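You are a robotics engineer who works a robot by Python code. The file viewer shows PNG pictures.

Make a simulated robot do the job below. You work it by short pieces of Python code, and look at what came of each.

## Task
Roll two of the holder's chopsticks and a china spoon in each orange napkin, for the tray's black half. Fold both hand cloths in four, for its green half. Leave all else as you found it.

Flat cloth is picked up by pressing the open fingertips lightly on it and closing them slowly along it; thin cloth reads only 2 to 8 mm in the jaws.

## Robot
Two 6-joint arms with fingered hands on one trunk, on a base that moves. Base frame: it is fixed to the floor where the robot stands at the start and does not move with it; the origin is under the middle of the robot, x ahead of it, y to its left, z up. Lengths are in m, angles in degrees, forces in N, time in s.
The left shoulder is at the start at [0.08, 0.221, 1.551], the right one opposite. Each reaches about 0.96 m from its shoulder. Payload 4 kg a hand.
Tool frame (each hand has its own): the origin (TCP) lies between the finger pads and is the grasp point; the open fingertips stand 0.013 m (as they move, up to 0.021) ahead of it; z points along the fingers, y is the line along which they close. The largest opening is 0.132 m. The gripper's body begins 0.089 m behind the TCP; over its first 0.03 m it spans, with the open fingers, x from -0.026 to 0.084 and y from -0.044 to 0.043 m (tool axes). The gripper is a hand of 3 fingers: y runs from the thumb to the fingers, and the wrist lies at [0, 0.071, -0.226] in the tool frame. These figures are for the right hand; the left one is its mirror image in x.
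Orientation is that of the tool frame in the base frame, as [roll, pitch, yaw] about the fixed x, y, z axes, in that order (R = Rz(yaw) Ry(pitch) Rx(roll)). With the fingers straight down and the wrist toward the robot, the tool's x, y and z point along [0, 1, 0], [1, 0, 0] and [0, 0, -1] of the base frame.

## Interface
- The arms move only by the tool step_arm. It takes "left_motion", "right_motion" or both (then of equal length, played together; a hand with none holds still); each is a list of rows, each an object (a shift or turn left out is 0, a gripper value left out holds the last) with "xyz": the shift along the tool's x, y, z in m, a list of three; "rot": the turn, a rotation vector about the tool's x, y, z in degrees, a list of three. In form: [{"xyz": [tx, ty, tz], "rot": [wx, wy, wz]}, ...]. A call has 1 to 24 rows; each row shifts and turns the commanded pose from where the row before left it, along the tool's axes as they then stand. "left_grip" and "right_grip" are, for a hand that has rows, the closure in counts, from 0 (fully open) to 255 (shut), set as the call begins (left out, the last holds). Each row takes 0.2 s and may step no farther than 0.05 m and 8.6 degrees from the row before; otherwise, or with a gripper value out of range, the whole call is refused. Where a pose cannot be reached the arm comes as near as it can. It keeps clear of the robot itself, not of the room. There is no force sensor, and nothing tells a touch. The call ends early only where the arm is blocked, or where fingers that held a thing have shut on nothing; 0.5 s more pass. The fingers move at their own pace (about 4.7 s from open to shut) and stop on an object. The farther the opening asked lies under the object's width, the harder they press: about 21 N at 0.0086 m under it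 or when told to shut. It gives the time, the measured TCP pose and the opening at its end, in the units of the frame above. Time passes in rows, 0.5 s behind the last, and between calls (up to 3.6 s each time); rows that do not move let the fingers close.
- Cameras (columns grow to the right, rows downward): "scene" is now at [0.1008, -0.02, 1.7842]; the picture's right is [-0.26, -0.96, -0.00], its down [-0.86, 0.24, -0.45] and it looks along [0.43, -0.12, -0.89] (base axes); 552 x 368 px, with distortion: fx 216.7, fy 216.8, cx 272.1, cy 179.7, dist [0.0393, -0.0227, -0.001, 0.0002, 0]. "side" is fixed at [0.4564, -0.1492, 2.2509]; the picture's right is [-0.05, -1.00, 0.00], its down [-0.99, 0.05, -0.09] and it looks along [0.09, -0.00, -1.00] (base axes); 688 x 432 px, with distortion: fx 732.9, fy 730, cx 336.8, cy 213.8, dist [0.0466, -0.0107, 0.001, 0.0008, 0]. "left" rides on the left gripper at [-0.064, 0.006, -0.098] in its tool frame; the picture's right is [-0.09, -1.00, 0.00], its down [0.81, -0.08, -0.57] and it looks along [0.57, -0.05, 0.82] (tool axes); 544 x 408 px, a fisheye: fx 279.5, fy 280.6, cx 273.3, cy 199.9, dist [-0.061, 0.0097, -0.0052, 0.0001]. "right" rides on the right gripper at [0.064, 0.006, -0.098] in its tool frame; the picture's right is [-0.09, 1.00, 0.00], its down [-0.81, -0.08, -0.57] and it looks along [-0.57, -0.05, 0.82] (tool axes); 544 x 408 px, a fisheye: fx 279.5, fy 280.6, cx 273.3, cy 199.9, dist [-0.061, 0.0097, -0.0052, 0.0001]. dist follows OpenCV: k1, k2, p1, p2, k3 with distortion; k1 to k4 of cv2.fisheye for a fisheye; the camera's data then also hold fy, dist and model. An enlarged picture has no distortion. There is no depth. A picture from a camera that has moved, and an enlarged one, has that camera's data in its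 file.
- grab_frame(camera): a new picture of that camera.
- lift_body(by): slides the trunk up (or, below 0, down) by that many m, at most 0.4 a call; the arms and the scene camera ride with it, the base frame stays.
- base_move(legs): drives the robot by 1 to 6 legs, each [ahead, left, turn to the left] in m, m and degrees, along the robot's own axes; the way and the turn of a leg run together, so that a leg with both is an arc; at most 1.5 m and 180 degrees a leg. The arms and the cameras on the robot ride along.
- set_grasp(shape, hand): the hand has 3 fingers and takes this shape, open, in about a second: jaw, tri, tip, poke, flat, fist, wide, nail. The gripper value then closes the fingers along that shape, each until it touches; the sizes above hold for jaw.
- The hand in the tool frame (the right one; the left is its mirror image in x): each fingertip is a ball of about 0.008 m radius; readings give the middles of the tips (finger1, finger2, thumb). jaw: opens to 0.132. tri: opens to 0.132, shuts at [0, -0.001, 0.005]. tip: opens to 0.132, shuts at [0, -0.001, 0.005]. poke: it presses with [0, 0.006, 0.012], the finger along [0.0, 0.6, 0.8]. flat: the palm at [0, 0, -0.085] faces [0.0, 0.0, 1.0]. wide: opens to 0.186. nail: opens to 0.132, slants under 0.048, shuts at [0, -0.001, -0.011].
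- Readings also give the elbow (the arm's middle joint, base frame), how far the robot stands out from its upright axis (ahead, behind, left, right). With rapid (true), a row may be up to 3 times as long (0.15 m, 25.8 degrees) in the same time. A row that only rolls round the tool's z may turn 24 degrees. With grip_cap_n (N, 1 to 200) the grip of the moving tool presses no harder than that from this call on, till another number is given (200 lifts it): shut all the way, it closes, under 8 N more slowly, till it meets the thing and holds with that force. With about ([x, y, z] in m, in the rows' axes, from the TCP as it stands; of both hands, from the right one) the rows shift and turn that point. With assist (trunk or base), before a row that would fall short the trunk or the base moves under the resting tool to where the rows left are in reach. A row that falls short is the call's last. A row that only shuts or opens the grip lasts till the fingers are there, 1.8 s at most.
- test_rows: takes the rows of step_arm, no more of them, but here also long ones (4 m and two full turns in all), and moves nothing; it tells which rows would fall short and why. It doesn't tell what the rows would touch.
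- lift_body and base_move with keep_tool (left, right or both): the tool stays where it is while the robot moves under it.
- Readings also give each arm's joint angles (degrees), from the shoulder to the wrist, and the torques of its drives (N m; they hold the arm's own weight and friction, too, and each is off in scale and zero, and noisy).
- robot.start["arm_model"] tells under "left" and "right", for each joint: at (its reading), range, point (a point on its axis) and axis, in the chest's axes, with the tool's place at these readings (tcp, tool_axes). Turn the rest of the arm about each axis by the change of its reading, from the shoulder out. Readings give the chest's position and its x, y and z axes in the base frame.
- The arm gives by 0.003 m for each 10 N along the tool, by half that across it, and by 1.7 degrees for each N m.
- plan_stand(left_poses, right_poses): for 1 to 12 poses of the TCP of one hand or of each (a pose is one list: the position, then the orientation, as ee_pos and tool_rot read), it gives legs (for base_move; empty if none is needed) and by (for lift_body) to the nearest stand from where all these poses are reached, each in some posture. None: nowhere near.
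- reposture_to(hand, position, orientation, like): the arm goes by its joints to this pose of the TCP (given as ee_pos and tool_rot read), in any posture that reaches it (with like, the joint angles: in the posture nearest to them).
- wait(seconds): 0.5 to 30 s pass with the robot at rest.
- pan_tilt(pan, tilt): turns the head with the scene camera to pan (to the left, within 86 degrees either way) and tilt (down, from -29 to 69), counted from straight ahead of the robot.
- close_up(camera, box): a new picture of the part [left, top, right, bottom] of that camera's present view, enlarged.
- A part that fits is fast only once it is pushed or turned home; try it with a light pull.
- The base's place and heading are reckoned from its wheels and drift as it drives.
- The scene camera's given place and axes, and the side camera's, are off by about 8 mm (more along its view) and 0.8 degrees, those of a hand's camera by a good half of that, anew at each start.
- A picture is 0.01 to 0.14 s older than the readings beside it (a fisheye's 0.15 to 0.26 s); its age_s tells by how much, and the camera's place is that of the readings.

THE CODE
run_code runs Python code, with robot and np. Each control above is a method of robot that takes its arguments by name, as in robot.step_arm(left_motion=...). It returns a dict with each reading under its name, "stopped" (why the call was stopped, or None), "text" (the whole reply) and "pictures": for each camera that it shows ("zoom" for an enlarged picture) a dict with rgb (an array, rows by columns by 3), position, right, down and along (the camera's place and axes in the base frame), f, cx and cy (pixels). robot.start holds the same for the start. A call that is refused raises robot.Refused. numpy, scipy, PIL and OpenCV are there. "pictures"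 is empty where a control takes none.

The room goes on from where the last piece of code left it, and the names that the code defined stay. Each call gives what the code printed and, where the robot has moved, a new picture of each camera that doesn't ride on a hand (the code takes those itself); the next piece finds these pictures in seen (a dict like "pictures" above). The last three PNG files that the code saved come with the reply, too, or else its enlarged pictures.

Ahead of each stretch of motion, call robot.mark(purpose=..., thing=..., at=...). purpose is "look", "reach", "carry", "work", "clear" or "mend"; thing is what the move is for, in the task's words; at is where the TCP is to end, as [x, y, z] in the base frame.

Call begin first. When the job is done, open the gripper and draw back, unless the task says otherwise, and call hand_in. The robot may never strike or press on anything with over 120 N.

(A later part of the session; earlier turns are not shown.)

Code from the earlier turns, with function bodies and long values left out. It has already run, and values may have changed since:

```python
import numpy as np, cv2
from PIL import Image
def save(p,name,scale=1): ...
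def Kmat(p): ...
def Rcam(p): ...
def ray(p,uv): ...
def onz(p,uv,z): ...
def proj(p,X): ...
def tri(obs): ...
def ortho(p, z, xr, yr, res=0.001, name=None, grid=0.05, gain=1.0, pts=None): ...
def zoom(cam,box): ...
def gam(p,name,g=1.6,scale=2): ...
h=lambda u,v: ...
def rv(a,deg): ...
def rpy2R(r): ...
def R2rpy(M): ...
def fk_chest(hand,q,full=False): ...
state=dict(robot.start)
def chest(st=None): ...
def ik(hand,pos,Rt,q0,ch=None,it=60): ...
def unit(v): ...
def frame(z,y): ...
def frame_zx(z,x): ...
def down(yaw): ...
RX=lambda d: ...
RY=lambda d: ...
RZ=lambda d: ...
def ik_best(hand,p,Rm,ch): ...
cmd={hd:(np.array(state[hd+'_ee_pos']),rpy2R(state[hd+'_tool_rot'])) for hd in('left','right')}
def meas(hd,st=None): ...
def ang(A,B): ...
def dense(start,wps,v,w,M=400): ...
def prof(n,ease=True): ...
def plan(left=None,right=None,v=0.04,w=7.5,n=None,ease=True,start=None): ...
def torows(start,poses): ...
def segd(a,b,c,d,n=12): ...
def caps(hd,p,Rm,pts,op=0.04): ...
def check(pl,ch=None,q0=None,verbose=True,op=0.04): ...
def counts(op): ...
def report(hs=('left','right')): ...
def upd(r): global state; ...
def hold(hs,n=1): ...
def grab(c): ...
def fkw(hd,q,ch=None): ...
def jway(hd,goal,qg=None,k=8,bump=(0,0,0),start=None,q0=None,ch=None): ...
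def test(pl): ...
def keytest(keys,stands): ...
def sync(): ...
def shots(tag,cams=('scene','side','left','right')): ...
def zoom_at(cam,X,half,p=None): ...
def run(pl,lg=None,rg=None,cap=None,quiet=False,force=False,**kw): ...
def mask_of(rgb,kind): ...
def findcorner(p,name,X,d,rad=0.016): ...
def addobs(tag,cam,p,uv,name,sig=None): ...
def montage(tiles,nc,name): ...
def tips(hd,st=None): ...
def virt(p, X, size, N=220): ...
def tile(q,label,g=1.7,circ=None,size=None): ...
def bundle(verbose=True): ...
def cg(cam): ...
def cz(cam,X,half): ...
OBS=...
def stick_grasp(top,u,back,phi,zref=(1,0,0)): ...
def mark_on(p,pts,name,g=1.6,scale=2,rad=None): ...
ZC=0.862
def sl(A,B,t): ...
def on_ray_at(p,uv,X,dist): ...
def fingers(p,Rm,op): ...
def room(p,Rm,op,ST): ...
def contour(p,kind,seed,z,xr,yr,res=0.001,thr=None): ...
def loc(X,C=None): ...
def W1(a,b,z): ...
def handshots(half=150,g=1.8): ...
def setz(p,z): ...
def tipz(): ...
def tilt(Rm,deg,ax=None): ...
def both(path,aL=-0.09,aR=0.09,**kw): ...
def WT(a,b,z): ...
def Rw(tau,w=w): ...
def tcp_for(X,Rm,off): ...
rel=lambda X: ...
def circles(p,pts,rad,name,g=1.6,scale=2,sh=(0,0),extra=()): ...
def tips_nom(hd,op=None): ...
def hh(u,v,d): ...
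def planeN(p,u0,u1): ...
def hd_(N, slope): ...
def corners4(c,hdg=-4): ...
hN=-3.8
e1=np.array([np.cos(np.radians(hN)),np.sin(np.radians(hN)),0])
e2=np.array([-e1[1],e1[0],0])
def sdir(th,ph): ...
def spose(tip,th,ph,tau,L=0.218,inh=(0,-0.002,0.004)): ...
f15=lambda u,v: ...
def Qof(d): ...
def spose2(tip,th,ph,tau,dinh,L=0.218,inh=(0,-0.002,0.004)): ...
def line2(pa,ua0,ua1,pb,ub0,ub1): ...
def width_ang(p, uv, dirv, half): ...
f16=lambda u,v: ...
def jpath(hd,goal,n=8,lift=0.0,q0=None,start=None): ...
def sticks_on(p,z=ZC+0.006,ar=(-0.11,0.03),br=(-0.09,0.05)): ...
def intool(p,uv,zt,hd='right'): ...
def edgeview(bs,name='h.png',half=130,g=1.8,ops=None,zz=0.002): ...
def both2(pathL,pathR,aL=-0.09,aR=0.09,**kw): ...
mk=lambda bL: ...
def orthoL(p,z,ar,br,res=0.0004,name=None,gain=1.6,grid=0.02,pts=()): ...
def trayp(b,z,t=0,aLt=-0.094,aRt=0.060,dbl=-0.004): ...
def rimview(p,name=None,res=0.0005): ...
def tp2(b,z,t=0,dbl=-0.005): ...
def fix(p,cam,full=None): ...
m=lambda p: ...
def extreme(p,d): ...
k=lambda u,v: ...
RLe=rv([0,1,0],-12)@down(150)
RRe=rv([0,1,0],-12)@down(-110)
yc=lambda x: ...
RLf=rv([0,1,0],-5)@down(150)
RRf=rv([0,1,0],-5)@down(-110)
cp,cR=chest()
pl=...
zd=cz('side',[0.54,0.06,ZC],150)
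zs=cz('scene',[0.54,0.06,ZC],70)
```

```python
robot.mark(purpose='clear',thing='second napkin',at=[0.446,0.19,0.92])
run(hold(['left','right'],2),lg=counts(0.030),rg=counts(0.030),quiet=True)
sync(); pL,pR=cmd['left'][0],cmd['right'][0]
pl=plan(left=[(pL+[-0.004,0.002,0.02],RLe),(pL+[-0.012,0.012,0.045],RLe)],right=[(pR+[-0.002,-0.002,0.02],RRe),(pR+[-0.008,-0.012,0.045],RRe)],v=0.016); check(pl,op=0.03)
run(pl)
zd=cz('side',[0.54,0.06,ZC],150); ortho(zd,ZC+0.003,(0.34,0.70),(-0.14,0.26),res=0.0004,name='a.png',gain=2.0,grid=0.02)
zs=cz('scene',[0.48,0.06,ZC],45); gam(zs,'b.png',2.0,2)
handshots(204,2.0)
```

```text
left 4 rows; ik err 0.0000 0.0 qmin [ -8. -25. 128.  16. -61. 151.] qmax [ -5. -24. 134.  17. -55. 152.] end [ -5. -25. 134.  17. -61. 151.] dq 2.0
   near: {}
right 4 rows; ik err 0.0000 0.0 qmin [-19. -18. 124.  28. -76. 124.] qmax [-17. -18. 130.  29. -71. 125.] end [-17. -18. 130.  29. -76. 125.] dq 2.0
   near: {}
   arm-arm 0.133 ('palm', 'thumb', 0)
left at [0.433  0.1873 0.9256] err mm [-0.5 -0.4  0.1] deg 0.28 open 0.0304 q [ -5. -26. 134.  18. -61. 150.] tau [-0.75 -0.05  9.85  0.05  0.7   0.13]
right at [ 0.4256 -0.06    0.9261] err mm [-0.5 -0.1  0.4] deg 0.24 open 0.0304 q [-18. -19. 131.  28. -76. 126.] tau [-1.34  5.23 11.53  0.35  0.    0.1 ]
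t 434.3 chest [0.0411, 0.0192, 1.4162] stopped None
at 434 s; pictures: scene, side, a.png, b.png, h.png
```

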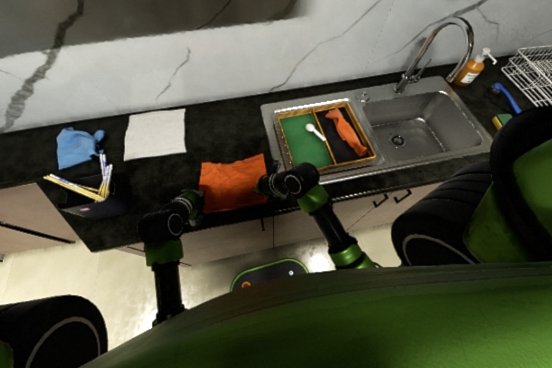

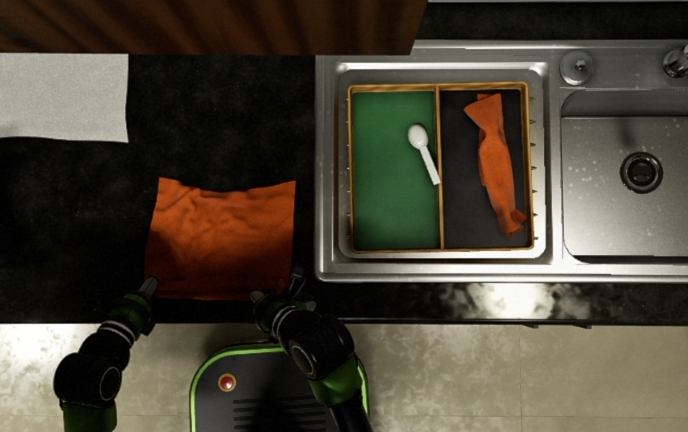

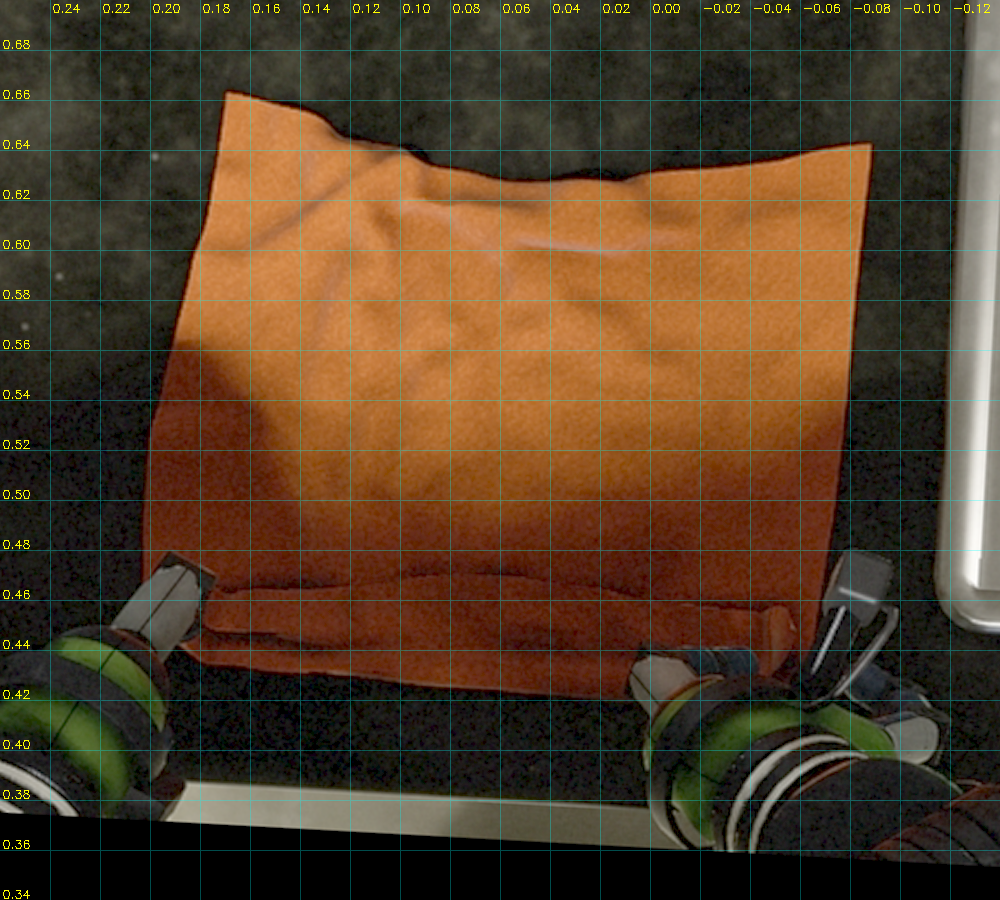

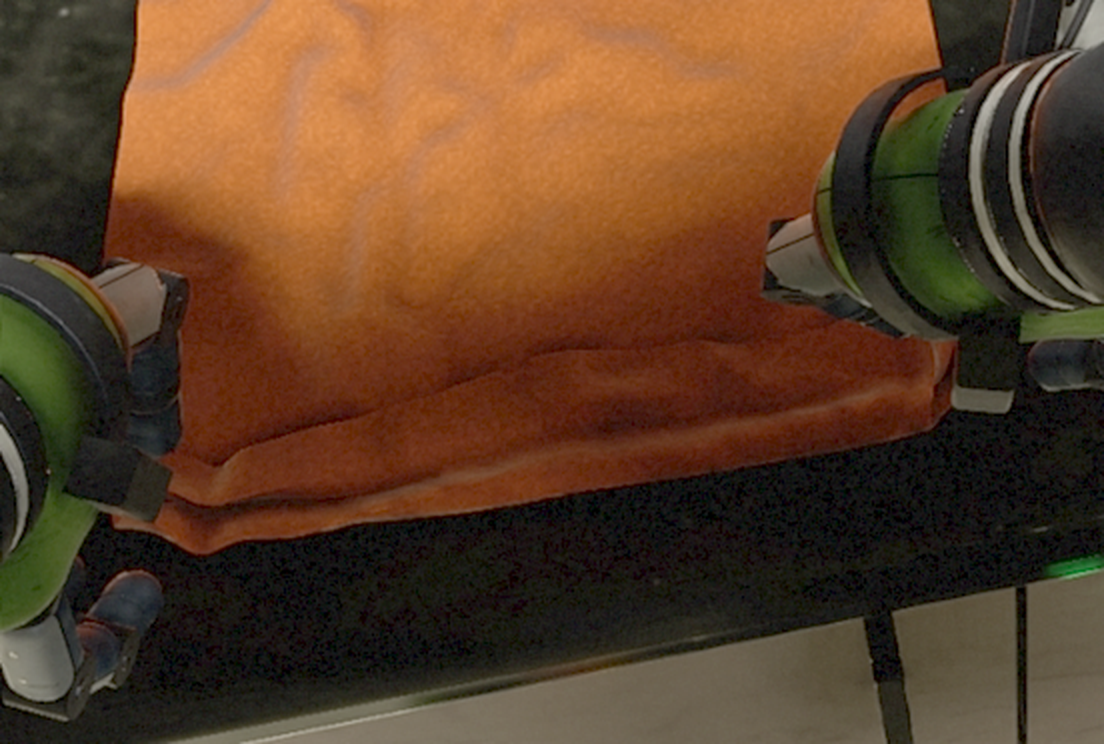

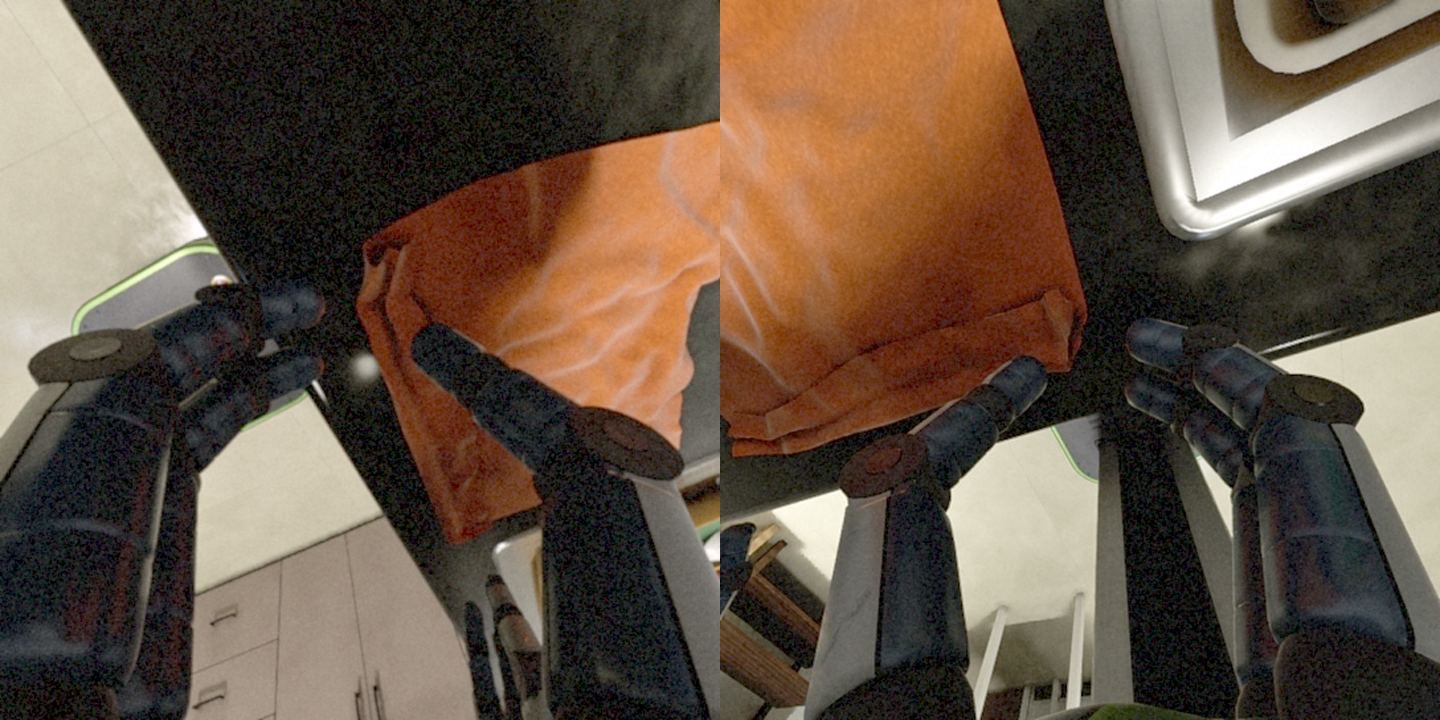

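```python
print(OBS.keys(), hN, e1, e2)
RP=rv([0,1,0],-8)@down(-94)
RS=rv([0,1,0],-10)@down(86)
cp,cR=chest()
for dz in(0,0.05,0.09,0.13):
    print('dz',dz)
    check({'left':[(np.array([x,0.065,0.877]),RS) for x in(0.52,0.47,0.42)],'right':[(np.array([0.675,0.05,0.874]),RP)]*3},ch=(cp+[0,0,dz],cR),op=0.11)
```

```text
dict_keys(['holder', 'c2', 'c5', 'c3', 'cl']) -3.8 [ 0.99780147 -0.0662739   0.        ] [0.0662739  0.99780147 0.        ]
dz 0
left 3 rows; ik err 0.0000 0.0 qmin [-22. -13. 105.  34. -88. 103.] qmax [-16.   1. 119.  36. -84. 107.] end [-22. -13. 119.  34. -84. 107.] dq 8.0
   near: {}
right 3 rows; ik err 0.0000 0.0 qmin [-19.  28.  68.  36. -74. 107.] qmax [-19.  28.  68.  36. -74. 107.] end [-19.  28.  68.  36. -74. 107.] dq 0.0
   near: {}
   arm-arm 0.026 ('cam', 'palm', 0)
dz 0.05
left 3 rows; ik err 0.0000 0.0 qmin [-22. -14.  97.  35. -81.  98.] qmax [-16.   0. 111.  37. -78. 102.] end [-22. -14. 111.  35. -78. 102.] dq 8.0
   near: {}
right 3 rows; ik err 0.0000 0.0 qmin [-19.  28.  58.  37. -67. 101.] qmax [-19.  28.  58.  37. -67. 101.] end [-19.  28.  58.  37. -67. 101.] dq 0.0
   near: {}
   arm-arm 0.026 ('cam', 'palm', 0)
dz 0.09
left 3 rows; ik err 0.0000 0.0 qmin [-22. -14.  90.  36. -76.  94.] qmax [-16.   0. 105.  38. -72.  98.] end [-22. -14. 105.  36. -72.  98.] dq 8.0
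   near: {}
right 3 rows; ik err 0.0000 0.0 qmin [-19.  31.  47.  40. -60.  95.] qmax [-19.  31.  47.  40. -60.  95.] end [-19.  31.  47.  40. -60.  95.] dq 0.0
   near: {}
   arm-arm 0.026 ('cam', 'palm', 0)
dz 0.13
left 3 rows; ik err 0.0000 0.0 qmin [-22. -13.  83.  38. -70.  89.] qmax [-16.   1.  97.  39. -67.  94.] end [-22. -13.  97.  38. -67.  94.] dq 8.0
   near: {}
right 3 rows; ik err 0.0000 0.0 qmin [-19.  36.  30.  45. -52.  86.] qmax [-19.  36.  30.  45. -52.  86.] end [-19.  36.  30.  45. -52.  86.] dq 0.0
   near: {}
   arm-arm 0.026 ('cam', 'palm', 0)
at 434 s; pictures: none, as the robot has not moved
```

```python
RP=rv([0,1,0],-2)@down(-94)
pP=np.array([0.612,0.048,0.886])
robot.mark(purpose='reach',thing='far edge and hem of the second napkin, to smooth it',at=pP.round(3).tolist())
sync()
pl=plan(left=[([0.445,0.15,0.925],sl(cmd['left'][1],RS,0.5)),([0.462,0.085,0.912],RS)],right=[([0.52,-0.02,0.925],sl(cmd['right'][1],RP,0.6)),(pP+[-0.008,-0.004,0.022],RP),(pP,RP)],n=12); check(pl,op=0.11)
run(pl,lg=counts(0.11),rg=counts(0.11)); print(tipz()); print(state['left_fingertips'],state['right_fingertips'])
T=list(tips('left'))+list(tips('right'))
zd=cz('side',[0.54,0.06,ZC],150); ortho(zd,ZC+0.003,(0.34,0.74),(-0.14,0.26),res=0.0005,name='a.png',gain=2.0,grid=0.02,pts=T)
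handshots(204,2.0)
```

```text
left 12 rows; ik err 0.0000 0.0 qmin [-16. -25. 119.  20. -93. 106.] qmax [ -4.  -7. 133.  36. -62. 148.] end [-16.  -7. 119.  36. -93. 106.] dq 6.0
   near: {}
right 12 rows; ik err 0.0000 0.0 qmin [-20. -16.  80.  29. -88. 115.] qmax [-16.  21. 129.  36. -78. 125.] end [-20.  21.  80.  36. -82. 115.] dq 6.0
   near: {}
   arm-arm 0.039 ('cam', 'palm', 11)
left at [0.462  0.0853 0.9114] err mm [ 0.   0.3 -0.6] deg 0.27 open 0.1104 q [-16.  -8. 120.  36. -93. 106.] tau [-1.29  5.15  9.69  0.52  0.54  0.17]
right at [0.6127 0.0482 0.8853] err mm [ 0.7  0.2 -0.7] deg 0.11 open 0.1076 q [-20.  20.  81.  36. -83. 115.] tau [-1.42 22.91 11.62  0.53 -0.07  0.07]
t 437.5 chest [0.0434, 0.0197, 1.4162] stopped None
[[0.9014, 0.8962, 0.8986], [0.8727, 0.8708, 0.8735]]
[[-0.0119, 0.0618, 0.005], [0.0121, 0.0617, 0.006], [-0.0001, -0.0632, 0.004]] [[0.0125, 0.0635, 0.0048], [-0.0125, 0.0632, 0.0059], [0.0004, -0.0635, 0.004]]
at 437 s; pictures: scene, side, a.png, h.png
```

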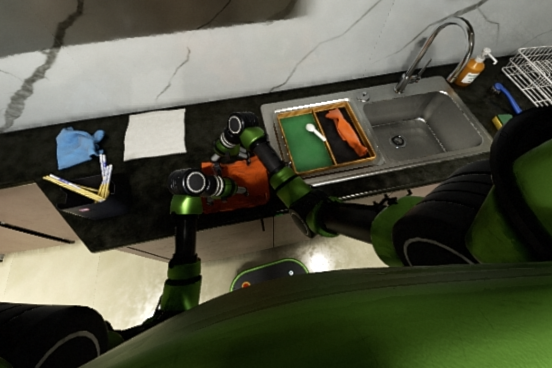

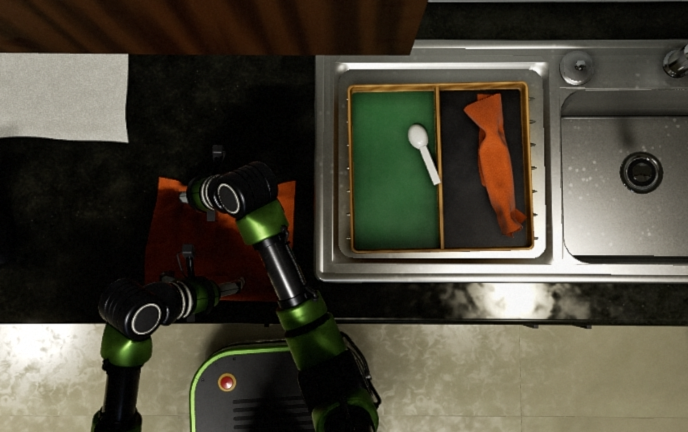

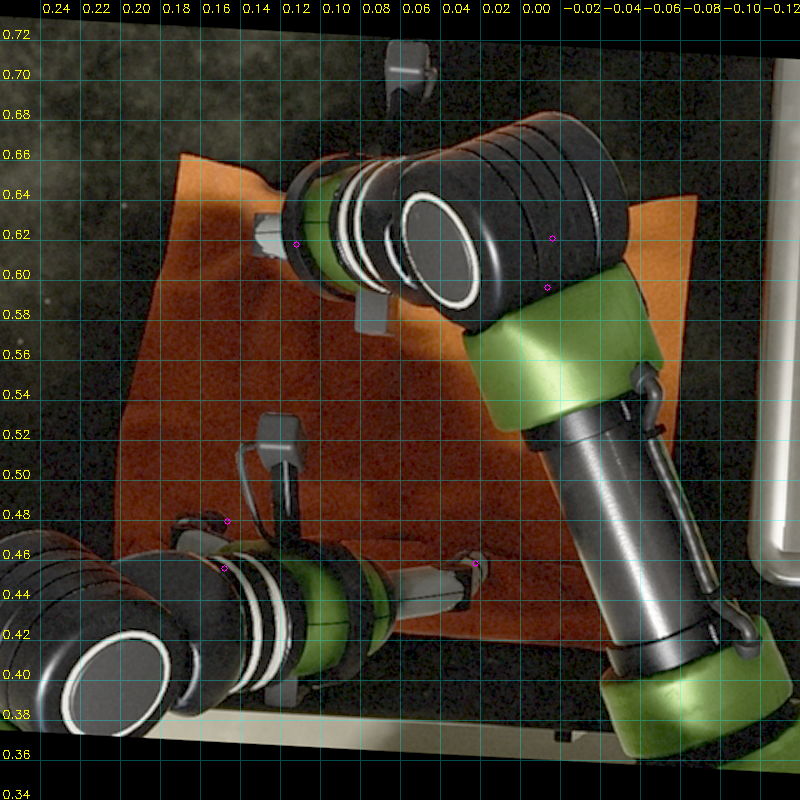

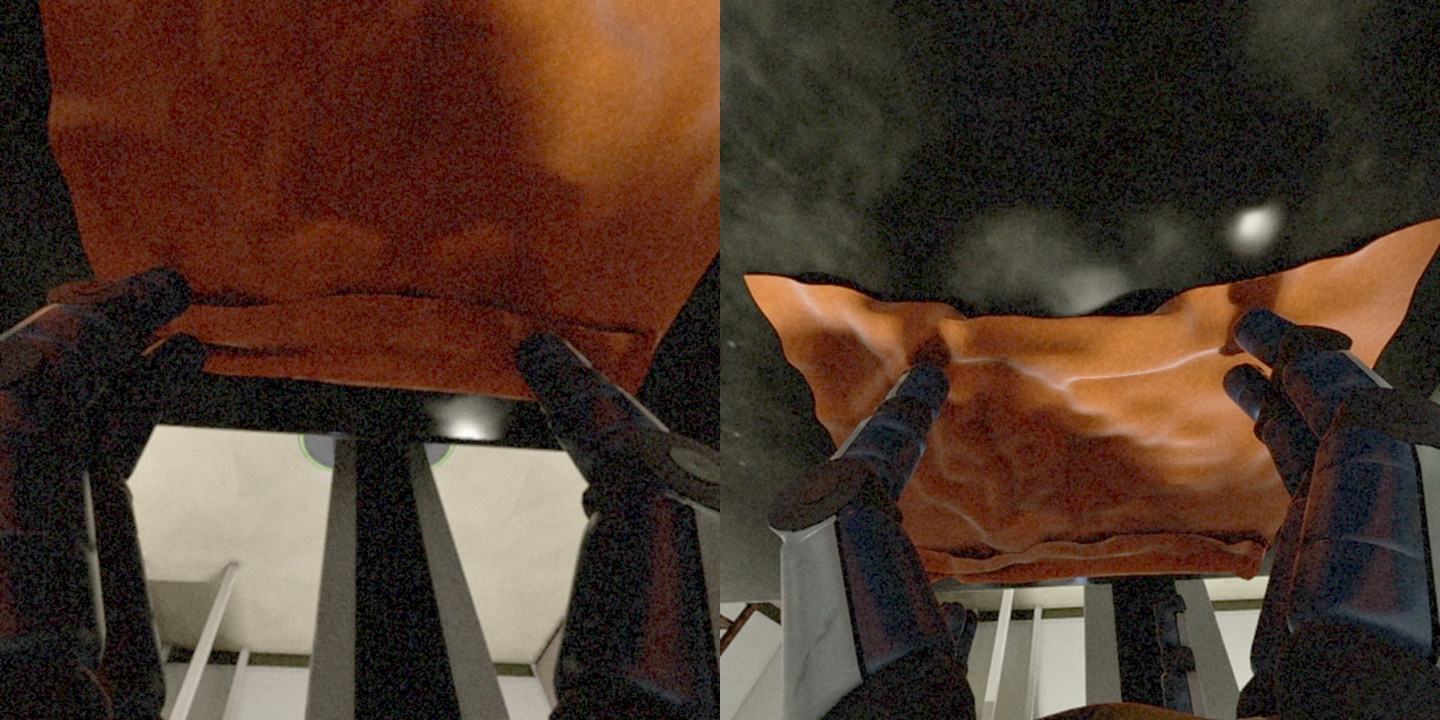

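```python
sync()
RP=rv([0,1,0],0.5)@down(-94)@rv([1,0,0],-0.6); RS=rv([0,1,0],-10)@down(86)@rv([1,0,0],-1.1)
run(plan(right=[([0.614,0.048,0.879],RP),([0.614,0.048,0.8738],RP)],n=3,ease=False)); print(tipz())
robot.mark(purpose='work',thing='smooth the second napkin',at=[0.674,0.044,0.874])
pl=plan(right=[([0.674,0.044,0.8738],RP)],left=[([0.521,0.062,0.892],RS)],v=0.013); check(pl,op=0.11)
run(pl); print(tipz())
T=list(tips('left'))+list(tips('right'))
Image.fromarray(np.hstack([ortho(p,ZC+0.004,(0.40,0.76),(-0.14,0.26),res=0.0005,gain=2.0,grid=0.02,pts=T) for p in(cg('left'),cg('right'))])).save('a.png')
handshots(204,2.0)
```

```text
right at [0.614  0.0483 0.8739] err mm [0.  0.3 0.1] deg 0.03 open 0.1076 q [-20.  22.  77.  36. -83. 115.] tau [-1.18 24.3  10.7   0.59 -0.07 -0.05]
t 438.5 chest [0.0433, 0.0196, 1.4162] stopped None
[[0.9014, 0.8962, 0.8988], [0.8617, 0.8608, 0.8612]]
left 7 rows; ik err 0.0000 0.0 qmin [-17.  -7. 107.  35. -93. 105.] qmax [-16.   2. 119.  36. -89. 106.] end [-17.   2. 107.  35. -89. 105.] dq 2.0
   near: {}
right 7 rows; ik err 0.0000 0.0 qmin [-20.  24.  60.  36. -82. 109.] qmax [-18.  33.  75.  37. -79. 114.] end [-18.  33.  60.  37. -79. 109.] dq 3.0
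   near: {}
   arm-arm 0.042 ('cam', 'palm', 6)
left at [0.521  0.0622 0.8914] err mm [ 0.   0.2 -0.6] deg 0.11 open 0.1104 q [-17.   1. 108.  35. -89. 106.] tau [-0.78  9.08  8.63  0.58  0.56  0.03]
right at [0.6743 0.0438 0.8736] err mm [ 0.3 -0.2 -0.2] deg 0.03 open 0.1073 q [-18.  32.  61.  37. -79. 110.] tau [-9.400e-01  2.872e+01  1.021e+01  5.300e-01 -1.000e-02 -6.000e-02]
t 440.2 chest [0.0441, 0.0196, 1.4162] stopped None
[[0.8824, 0.8772, 0.8776], [0.8614, 0.8605, 0.8609]]
at 440 s; pictures: scene, side, a.png, h.png
```

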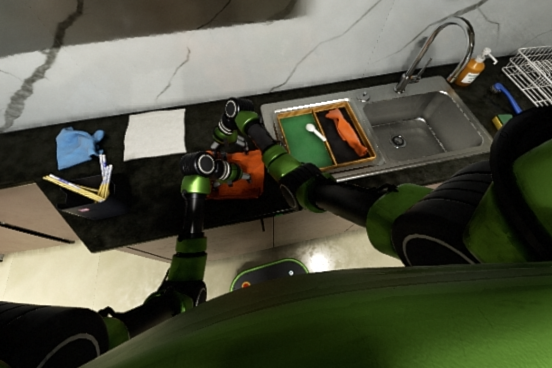

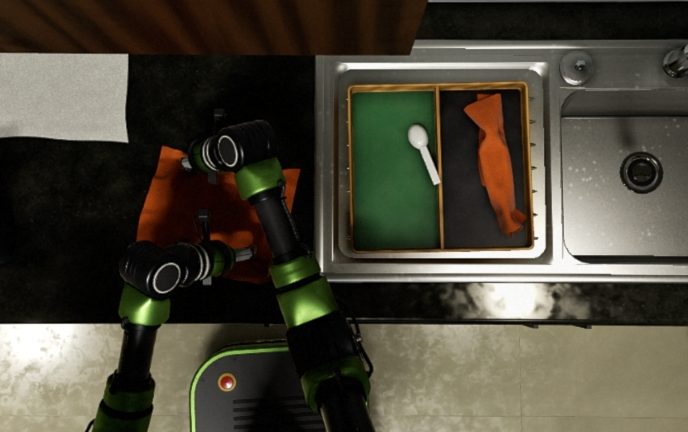

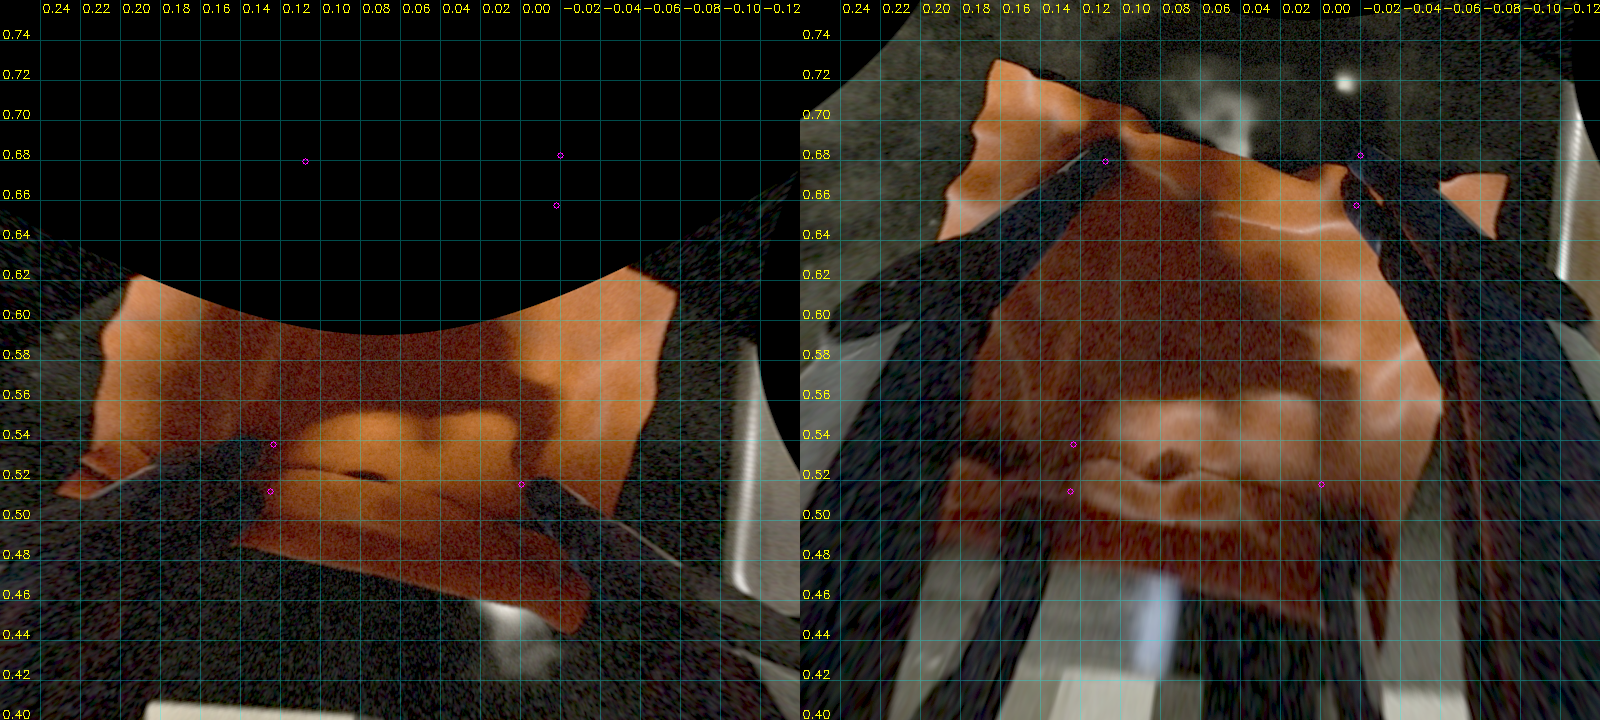

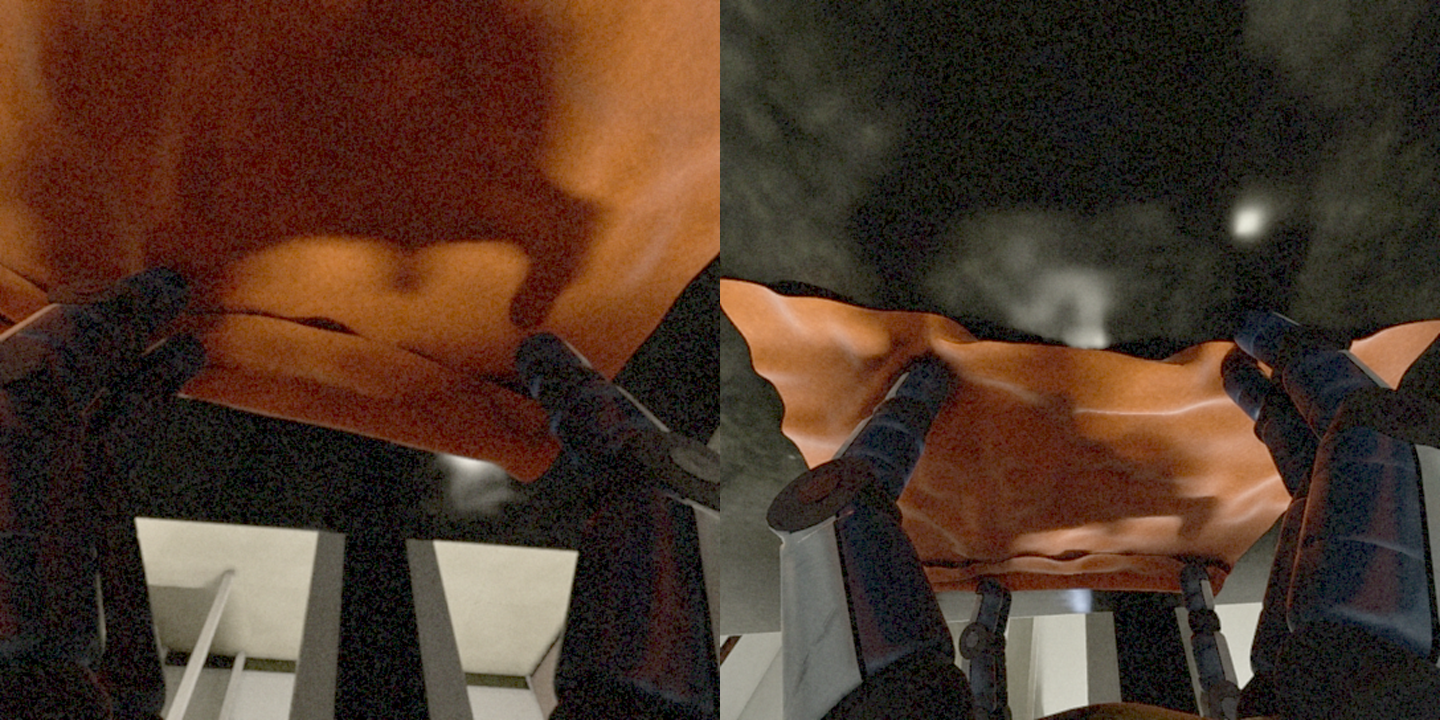

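```python
pR,RR0=cmd['right']; thb=pR+RR0@[0,-0.0635,0.004]
RP1=rv([0,1,0],-2)@down(-94)@rv([1,0,0],0.3); RP2=rv([0,0,1],9)@RP1
p1=setz(pR,0.8722); p2=setz(thb-RP2@[0,-0.0635,0.004],0.8722)
run(plan(right=[(p1,RP1)],n=2,ease=False)); print(tipz())
run(plan(right=[(p2,RP2)],n=4)); print(tipz())
T=list(tips('left'))+list(tips('right'))
Image.fromarray(np.hstack([ortho(p,ZC+0.004,(0.40,0.76),(-0.14,0.26),res=0.0005,gain=2.0,grid=0.02,pts=T) for p in(cg('left'),cg('right'))])).save('a.png')
handshots(204,2.0)
```

```text
right at [0.6742 0.0442 0.8739] err mm [0.2 0.2 1.7] deg 0.14 open 0.1079 q [-18.  30.  64.  37. -78. 109.] tau [-0.96 23.58  9.11  0.22 -0.04  0.  ]
t 441.2 chest [0.0436, 0.0197, 1.4163] stopped None
[[0.8825, 0.8773, 0.8777], [0.8612, 0.8603, 0.8622]]
right at [0.6837 0.0442 0.8738] err mm [-0.1  0.2  1.6] deg 0.61 open 0.1085 q [-17.  34.  57.  39. -82. 100.] tau [-1.51 26.57  8.47  0.53  0.07 -0.12]
t 442.6 chest [0.0433, 0.0195, 1.4162] stopped None
[[0.8826, 0.8774, 0.8778], [0.8615, 0.8607, 0.8617]]
at 443 s; pictures: scene, side, a.png, h.png
```

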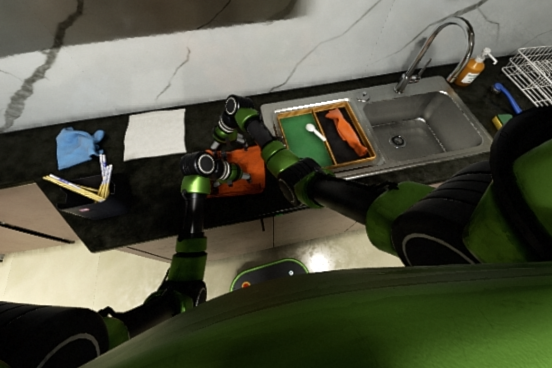

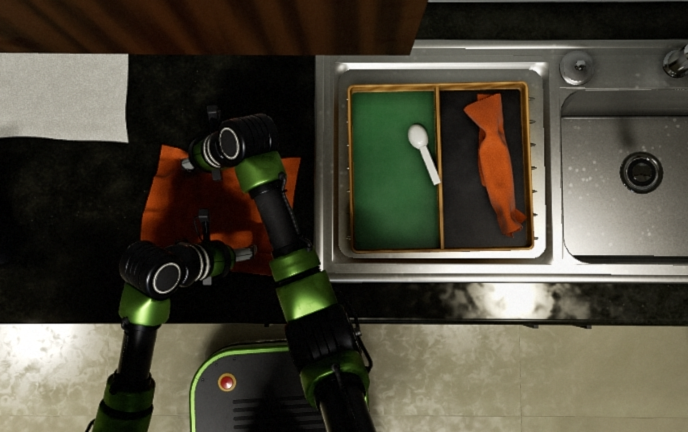

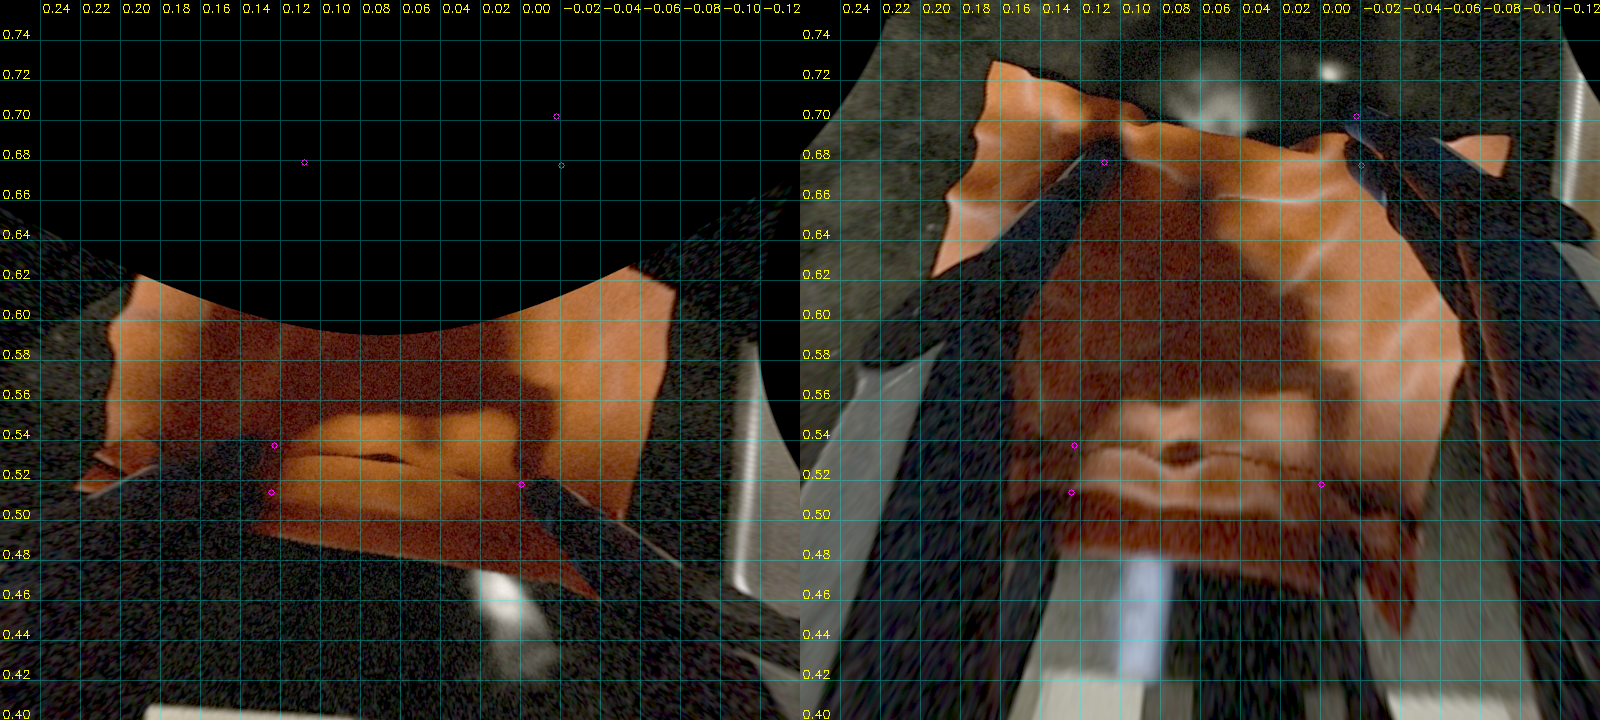

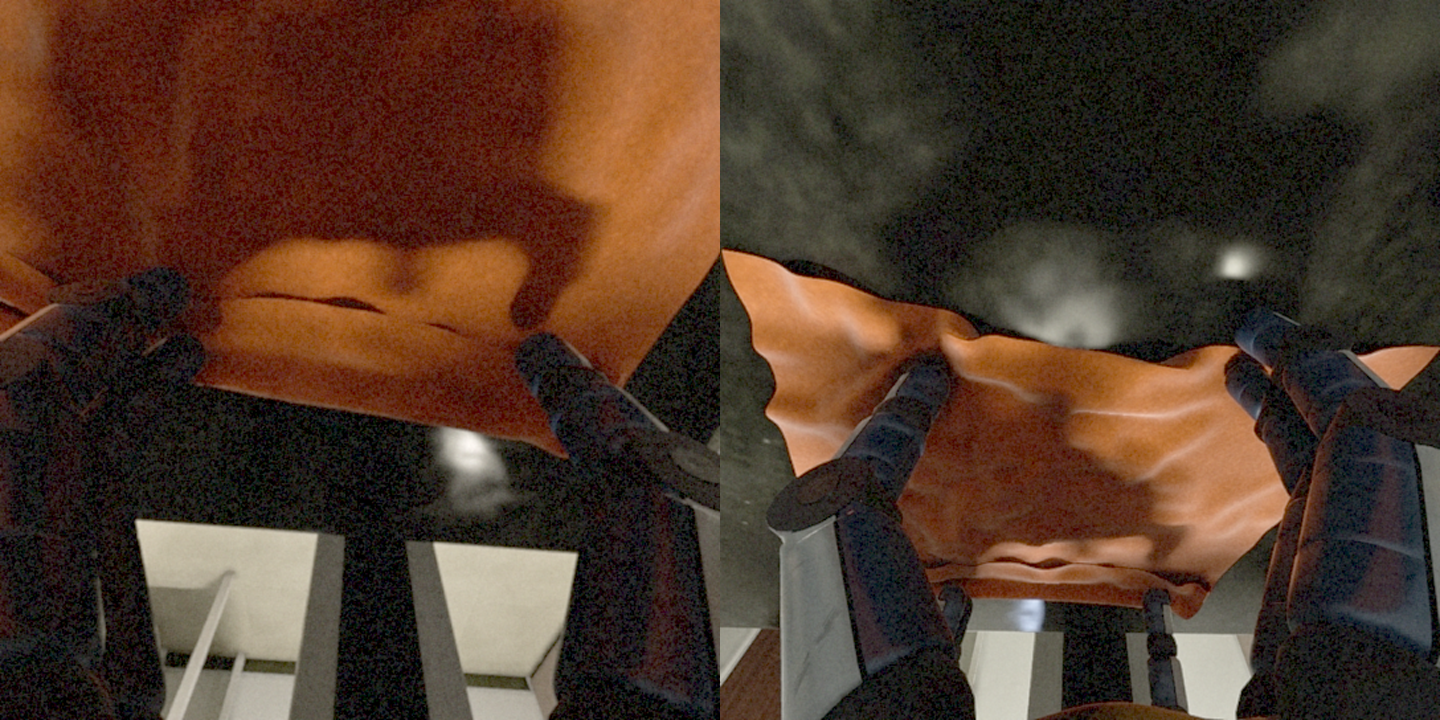

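```python
RS=rv([0,1,0],-10)@down(78.5)@rv([1,0,0],0.4)
def tipsat(p,Rm,hd):
    return p+np.array(state[hd+'_fingertips'])@Rm.T
pS=np.array([0.5205,0.062,0.876])
for r_ in(-1,0,0.4,1,1.5): print(r_,(tipsat(pS,rv([0,1,0],-10)@down(78.5)@rv([1,0,0],r_),'left')-[0,0,0.008]).round(4).tolist())
```

```text
-1 [[0.5448, 0.1203, 0.8683], [0.5218, 0.125, 0.8632], [0.5091, 0.0001, 0.8608]]
0 [[0.545, 0.1202, 0.8672], [0.522, 0.1249, 0.8622], [0.5089, 0.0, 0.8619]]
0.4 [[0.5451, 0.1202, 0.8668], [0.522, 0.1248, 0.8617], [0.5088, 0.0, 0.8623]]
1 [[0.5452, 0.1201, 0.8662], [0.5221, 0.1248, 0.8611], [0.5087, -0.0, 0.863]]
1.5 [[0.5452, 0.12, 0.8656], [0.5222, 0.1247, 0.8606], [0.5086, -0.0, 0.8635]]
at 443 s; pictures: none, as the robot has not moved
```

```python
RS=rv([0,1,0],-10)@down(78.5); pS=np.array([0.5195,0.062,0.8755]); dS=-sdir(-7,0)
run(plan(left=[(setz(pS,0.881),RS),(pS,RS)],n=4,ease=False)); print(tipz())
robot.mark(purpose='work',thing='stroke the second napkin\'s hem open',at=(pS+dS*0.10).round(3).tolist())
run(plan(left=[(pS+dS*0.045,RS)],v=0.009)); print(tipz())
T=list(tips('left'))+list(tips('right'))
Image.fromarray(np.hstack([ortho(p,ZC+0.004,(0.38,0.76),(-0.14,0.26),res=0.0005,gain=2.0,grid=0.02,pts=T) for p in(cg('left'),cg('right'))])).save('a.png')
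handshots(204,2.0)
```

```text
left at [0.5198 0.0622 0.8762] err mm [0.3 0.2 0.7] deg 0.24 open 0.1104 q [-16.   2. 105.  37. -92.  97.] tau [-0.94  8.74  8.17  0.5   0.16  0.06]
t 443.9 chest [0.0435, 0.0195, 1.4163] stopped None
[[0.8674, 0.8622, 0.8622], [0.8616, 0.8602, 0.8618]]
left at [0.4754 0.0679 0.8759] err mm [0.6 0.4 0.4] deg 0.33 open 0.11 q [-18.  -5. 112.  37. -92.  98.] tau [-0.62  4.62  9.1   0.49  0.06  0.1 ]
t 445.7 chest [0.0432, 0.0197, 1.4163] stopped None
[[0.8671, 0.8619, 0.8619], [0.8617, 0.8603, 0.8619]]
at 446 s; pictures: scene, side, a.png, h.png
```

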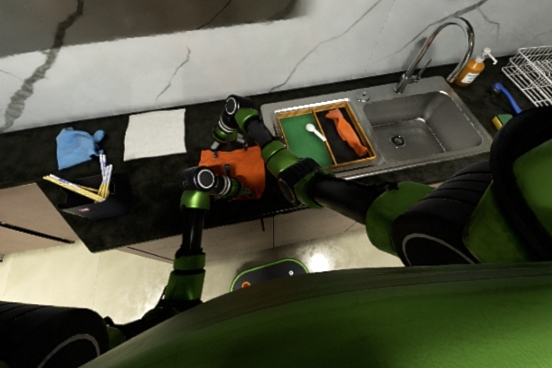

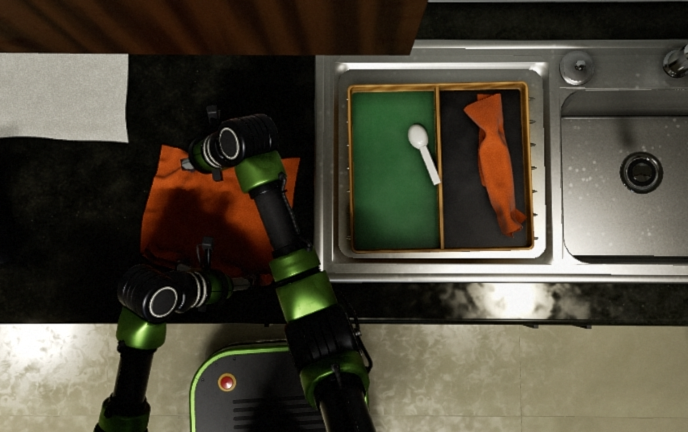

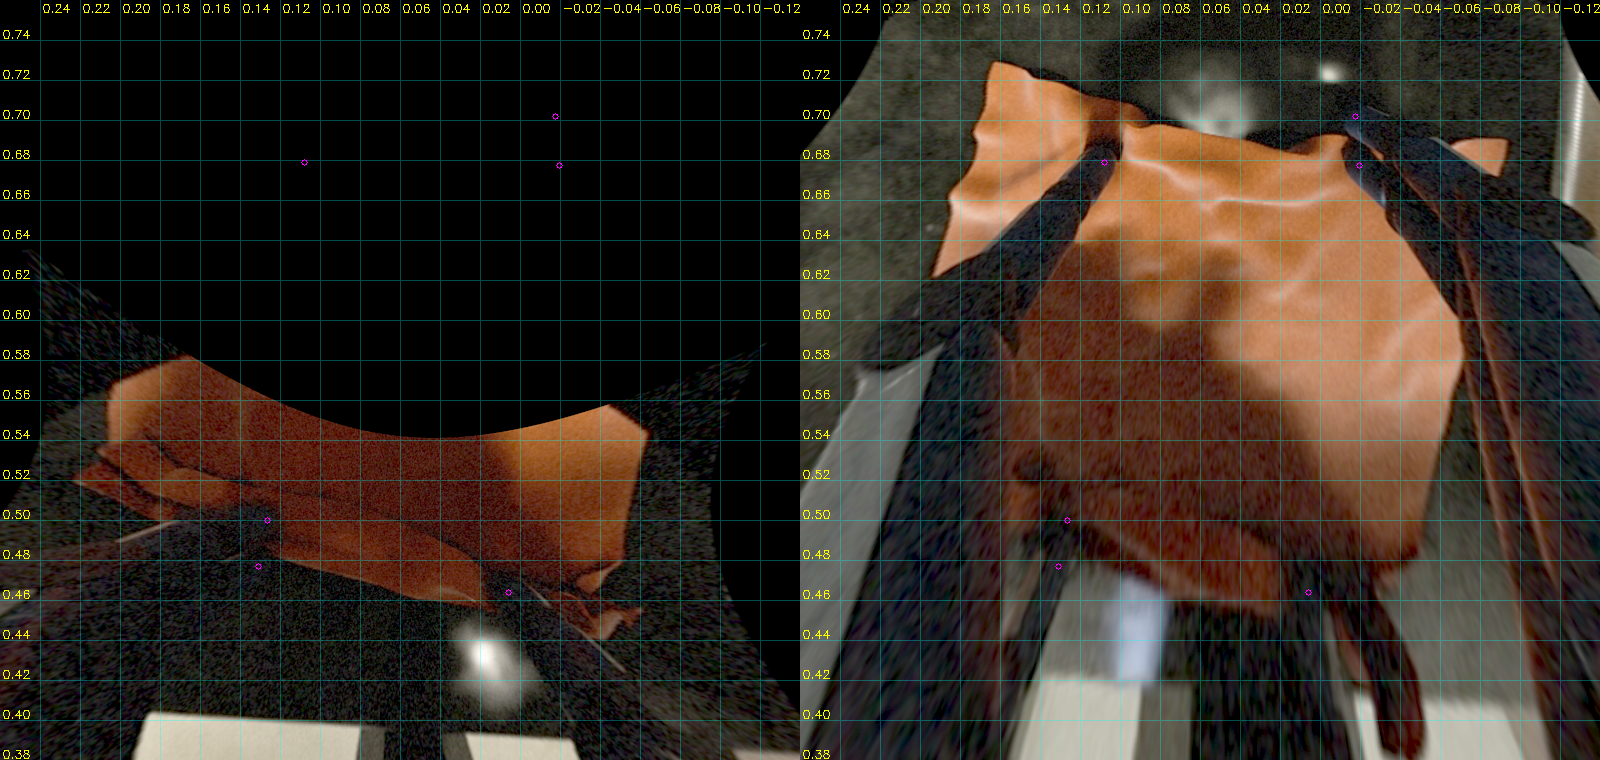

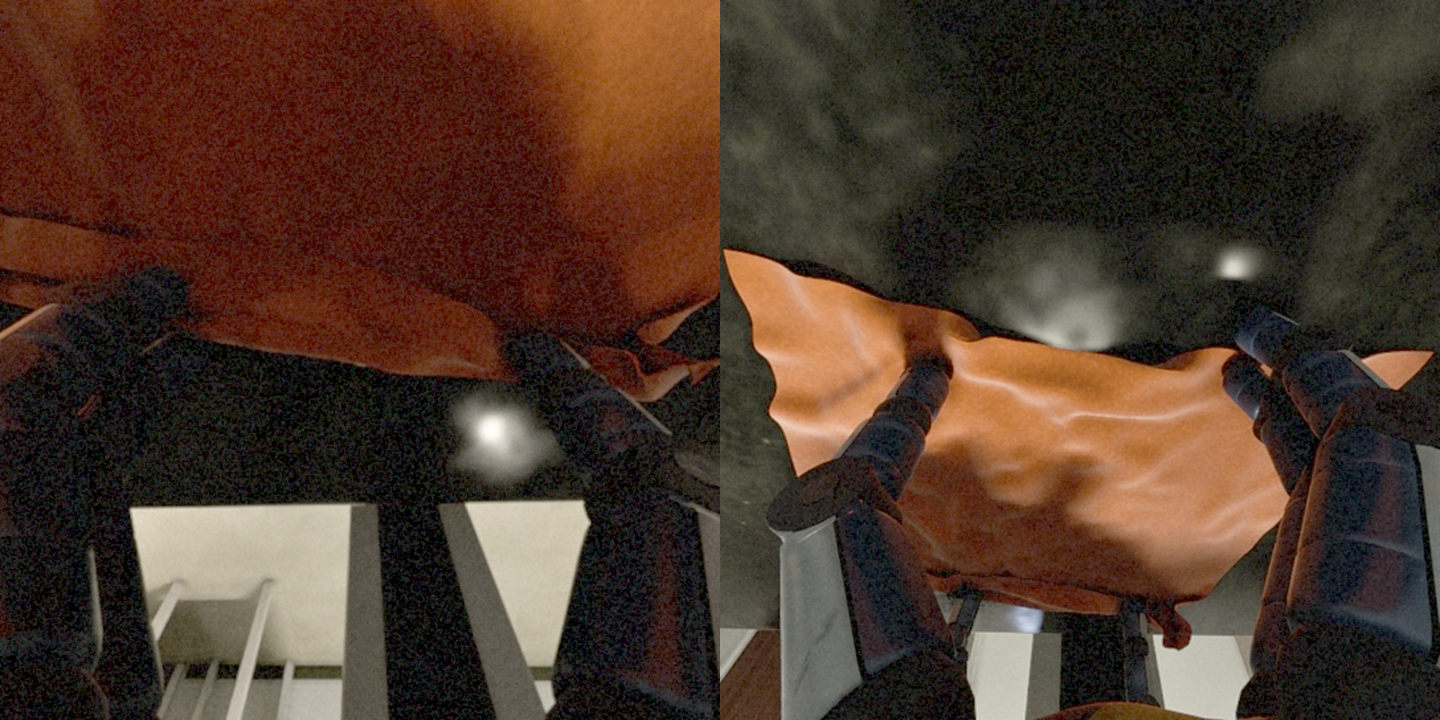

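```python
run(plan(left=[(setz(pS+dS*0.098,0.8752),RS)],v=0.010)); print(tipz())
T=list(tips('left'))+list(tips('right'))
Image.fromarray(np.hstack([ortho(p,ZC+0.004,(0.36,0.76),(-0.14,0.26),res=0.0005,gain=2.0,grid=0.02,pts=T) for p in(cg('left'),cz('scene',[0.54,0.06,ZC],70))])).save('a.png')
handshots(204,2.0)
```

```text
left at [0.4221 0.0743 0.8754] err mm [-0.1  0.4  0.2] deg 0.24 open 0.1094 q [-20. -13. 119.  36. -90. 100.] tau [-1.    3.39  7.92  0.51  0.08  0.02]
t 447.9 chest [0.0429, 0.0198, 1.4162] stopped None
[[0.8666, 0.8614, 0.8614], [0.8618, 0.8604, 0.862]]
at 448 s; pictures: scene, side, a.png, h.png
```

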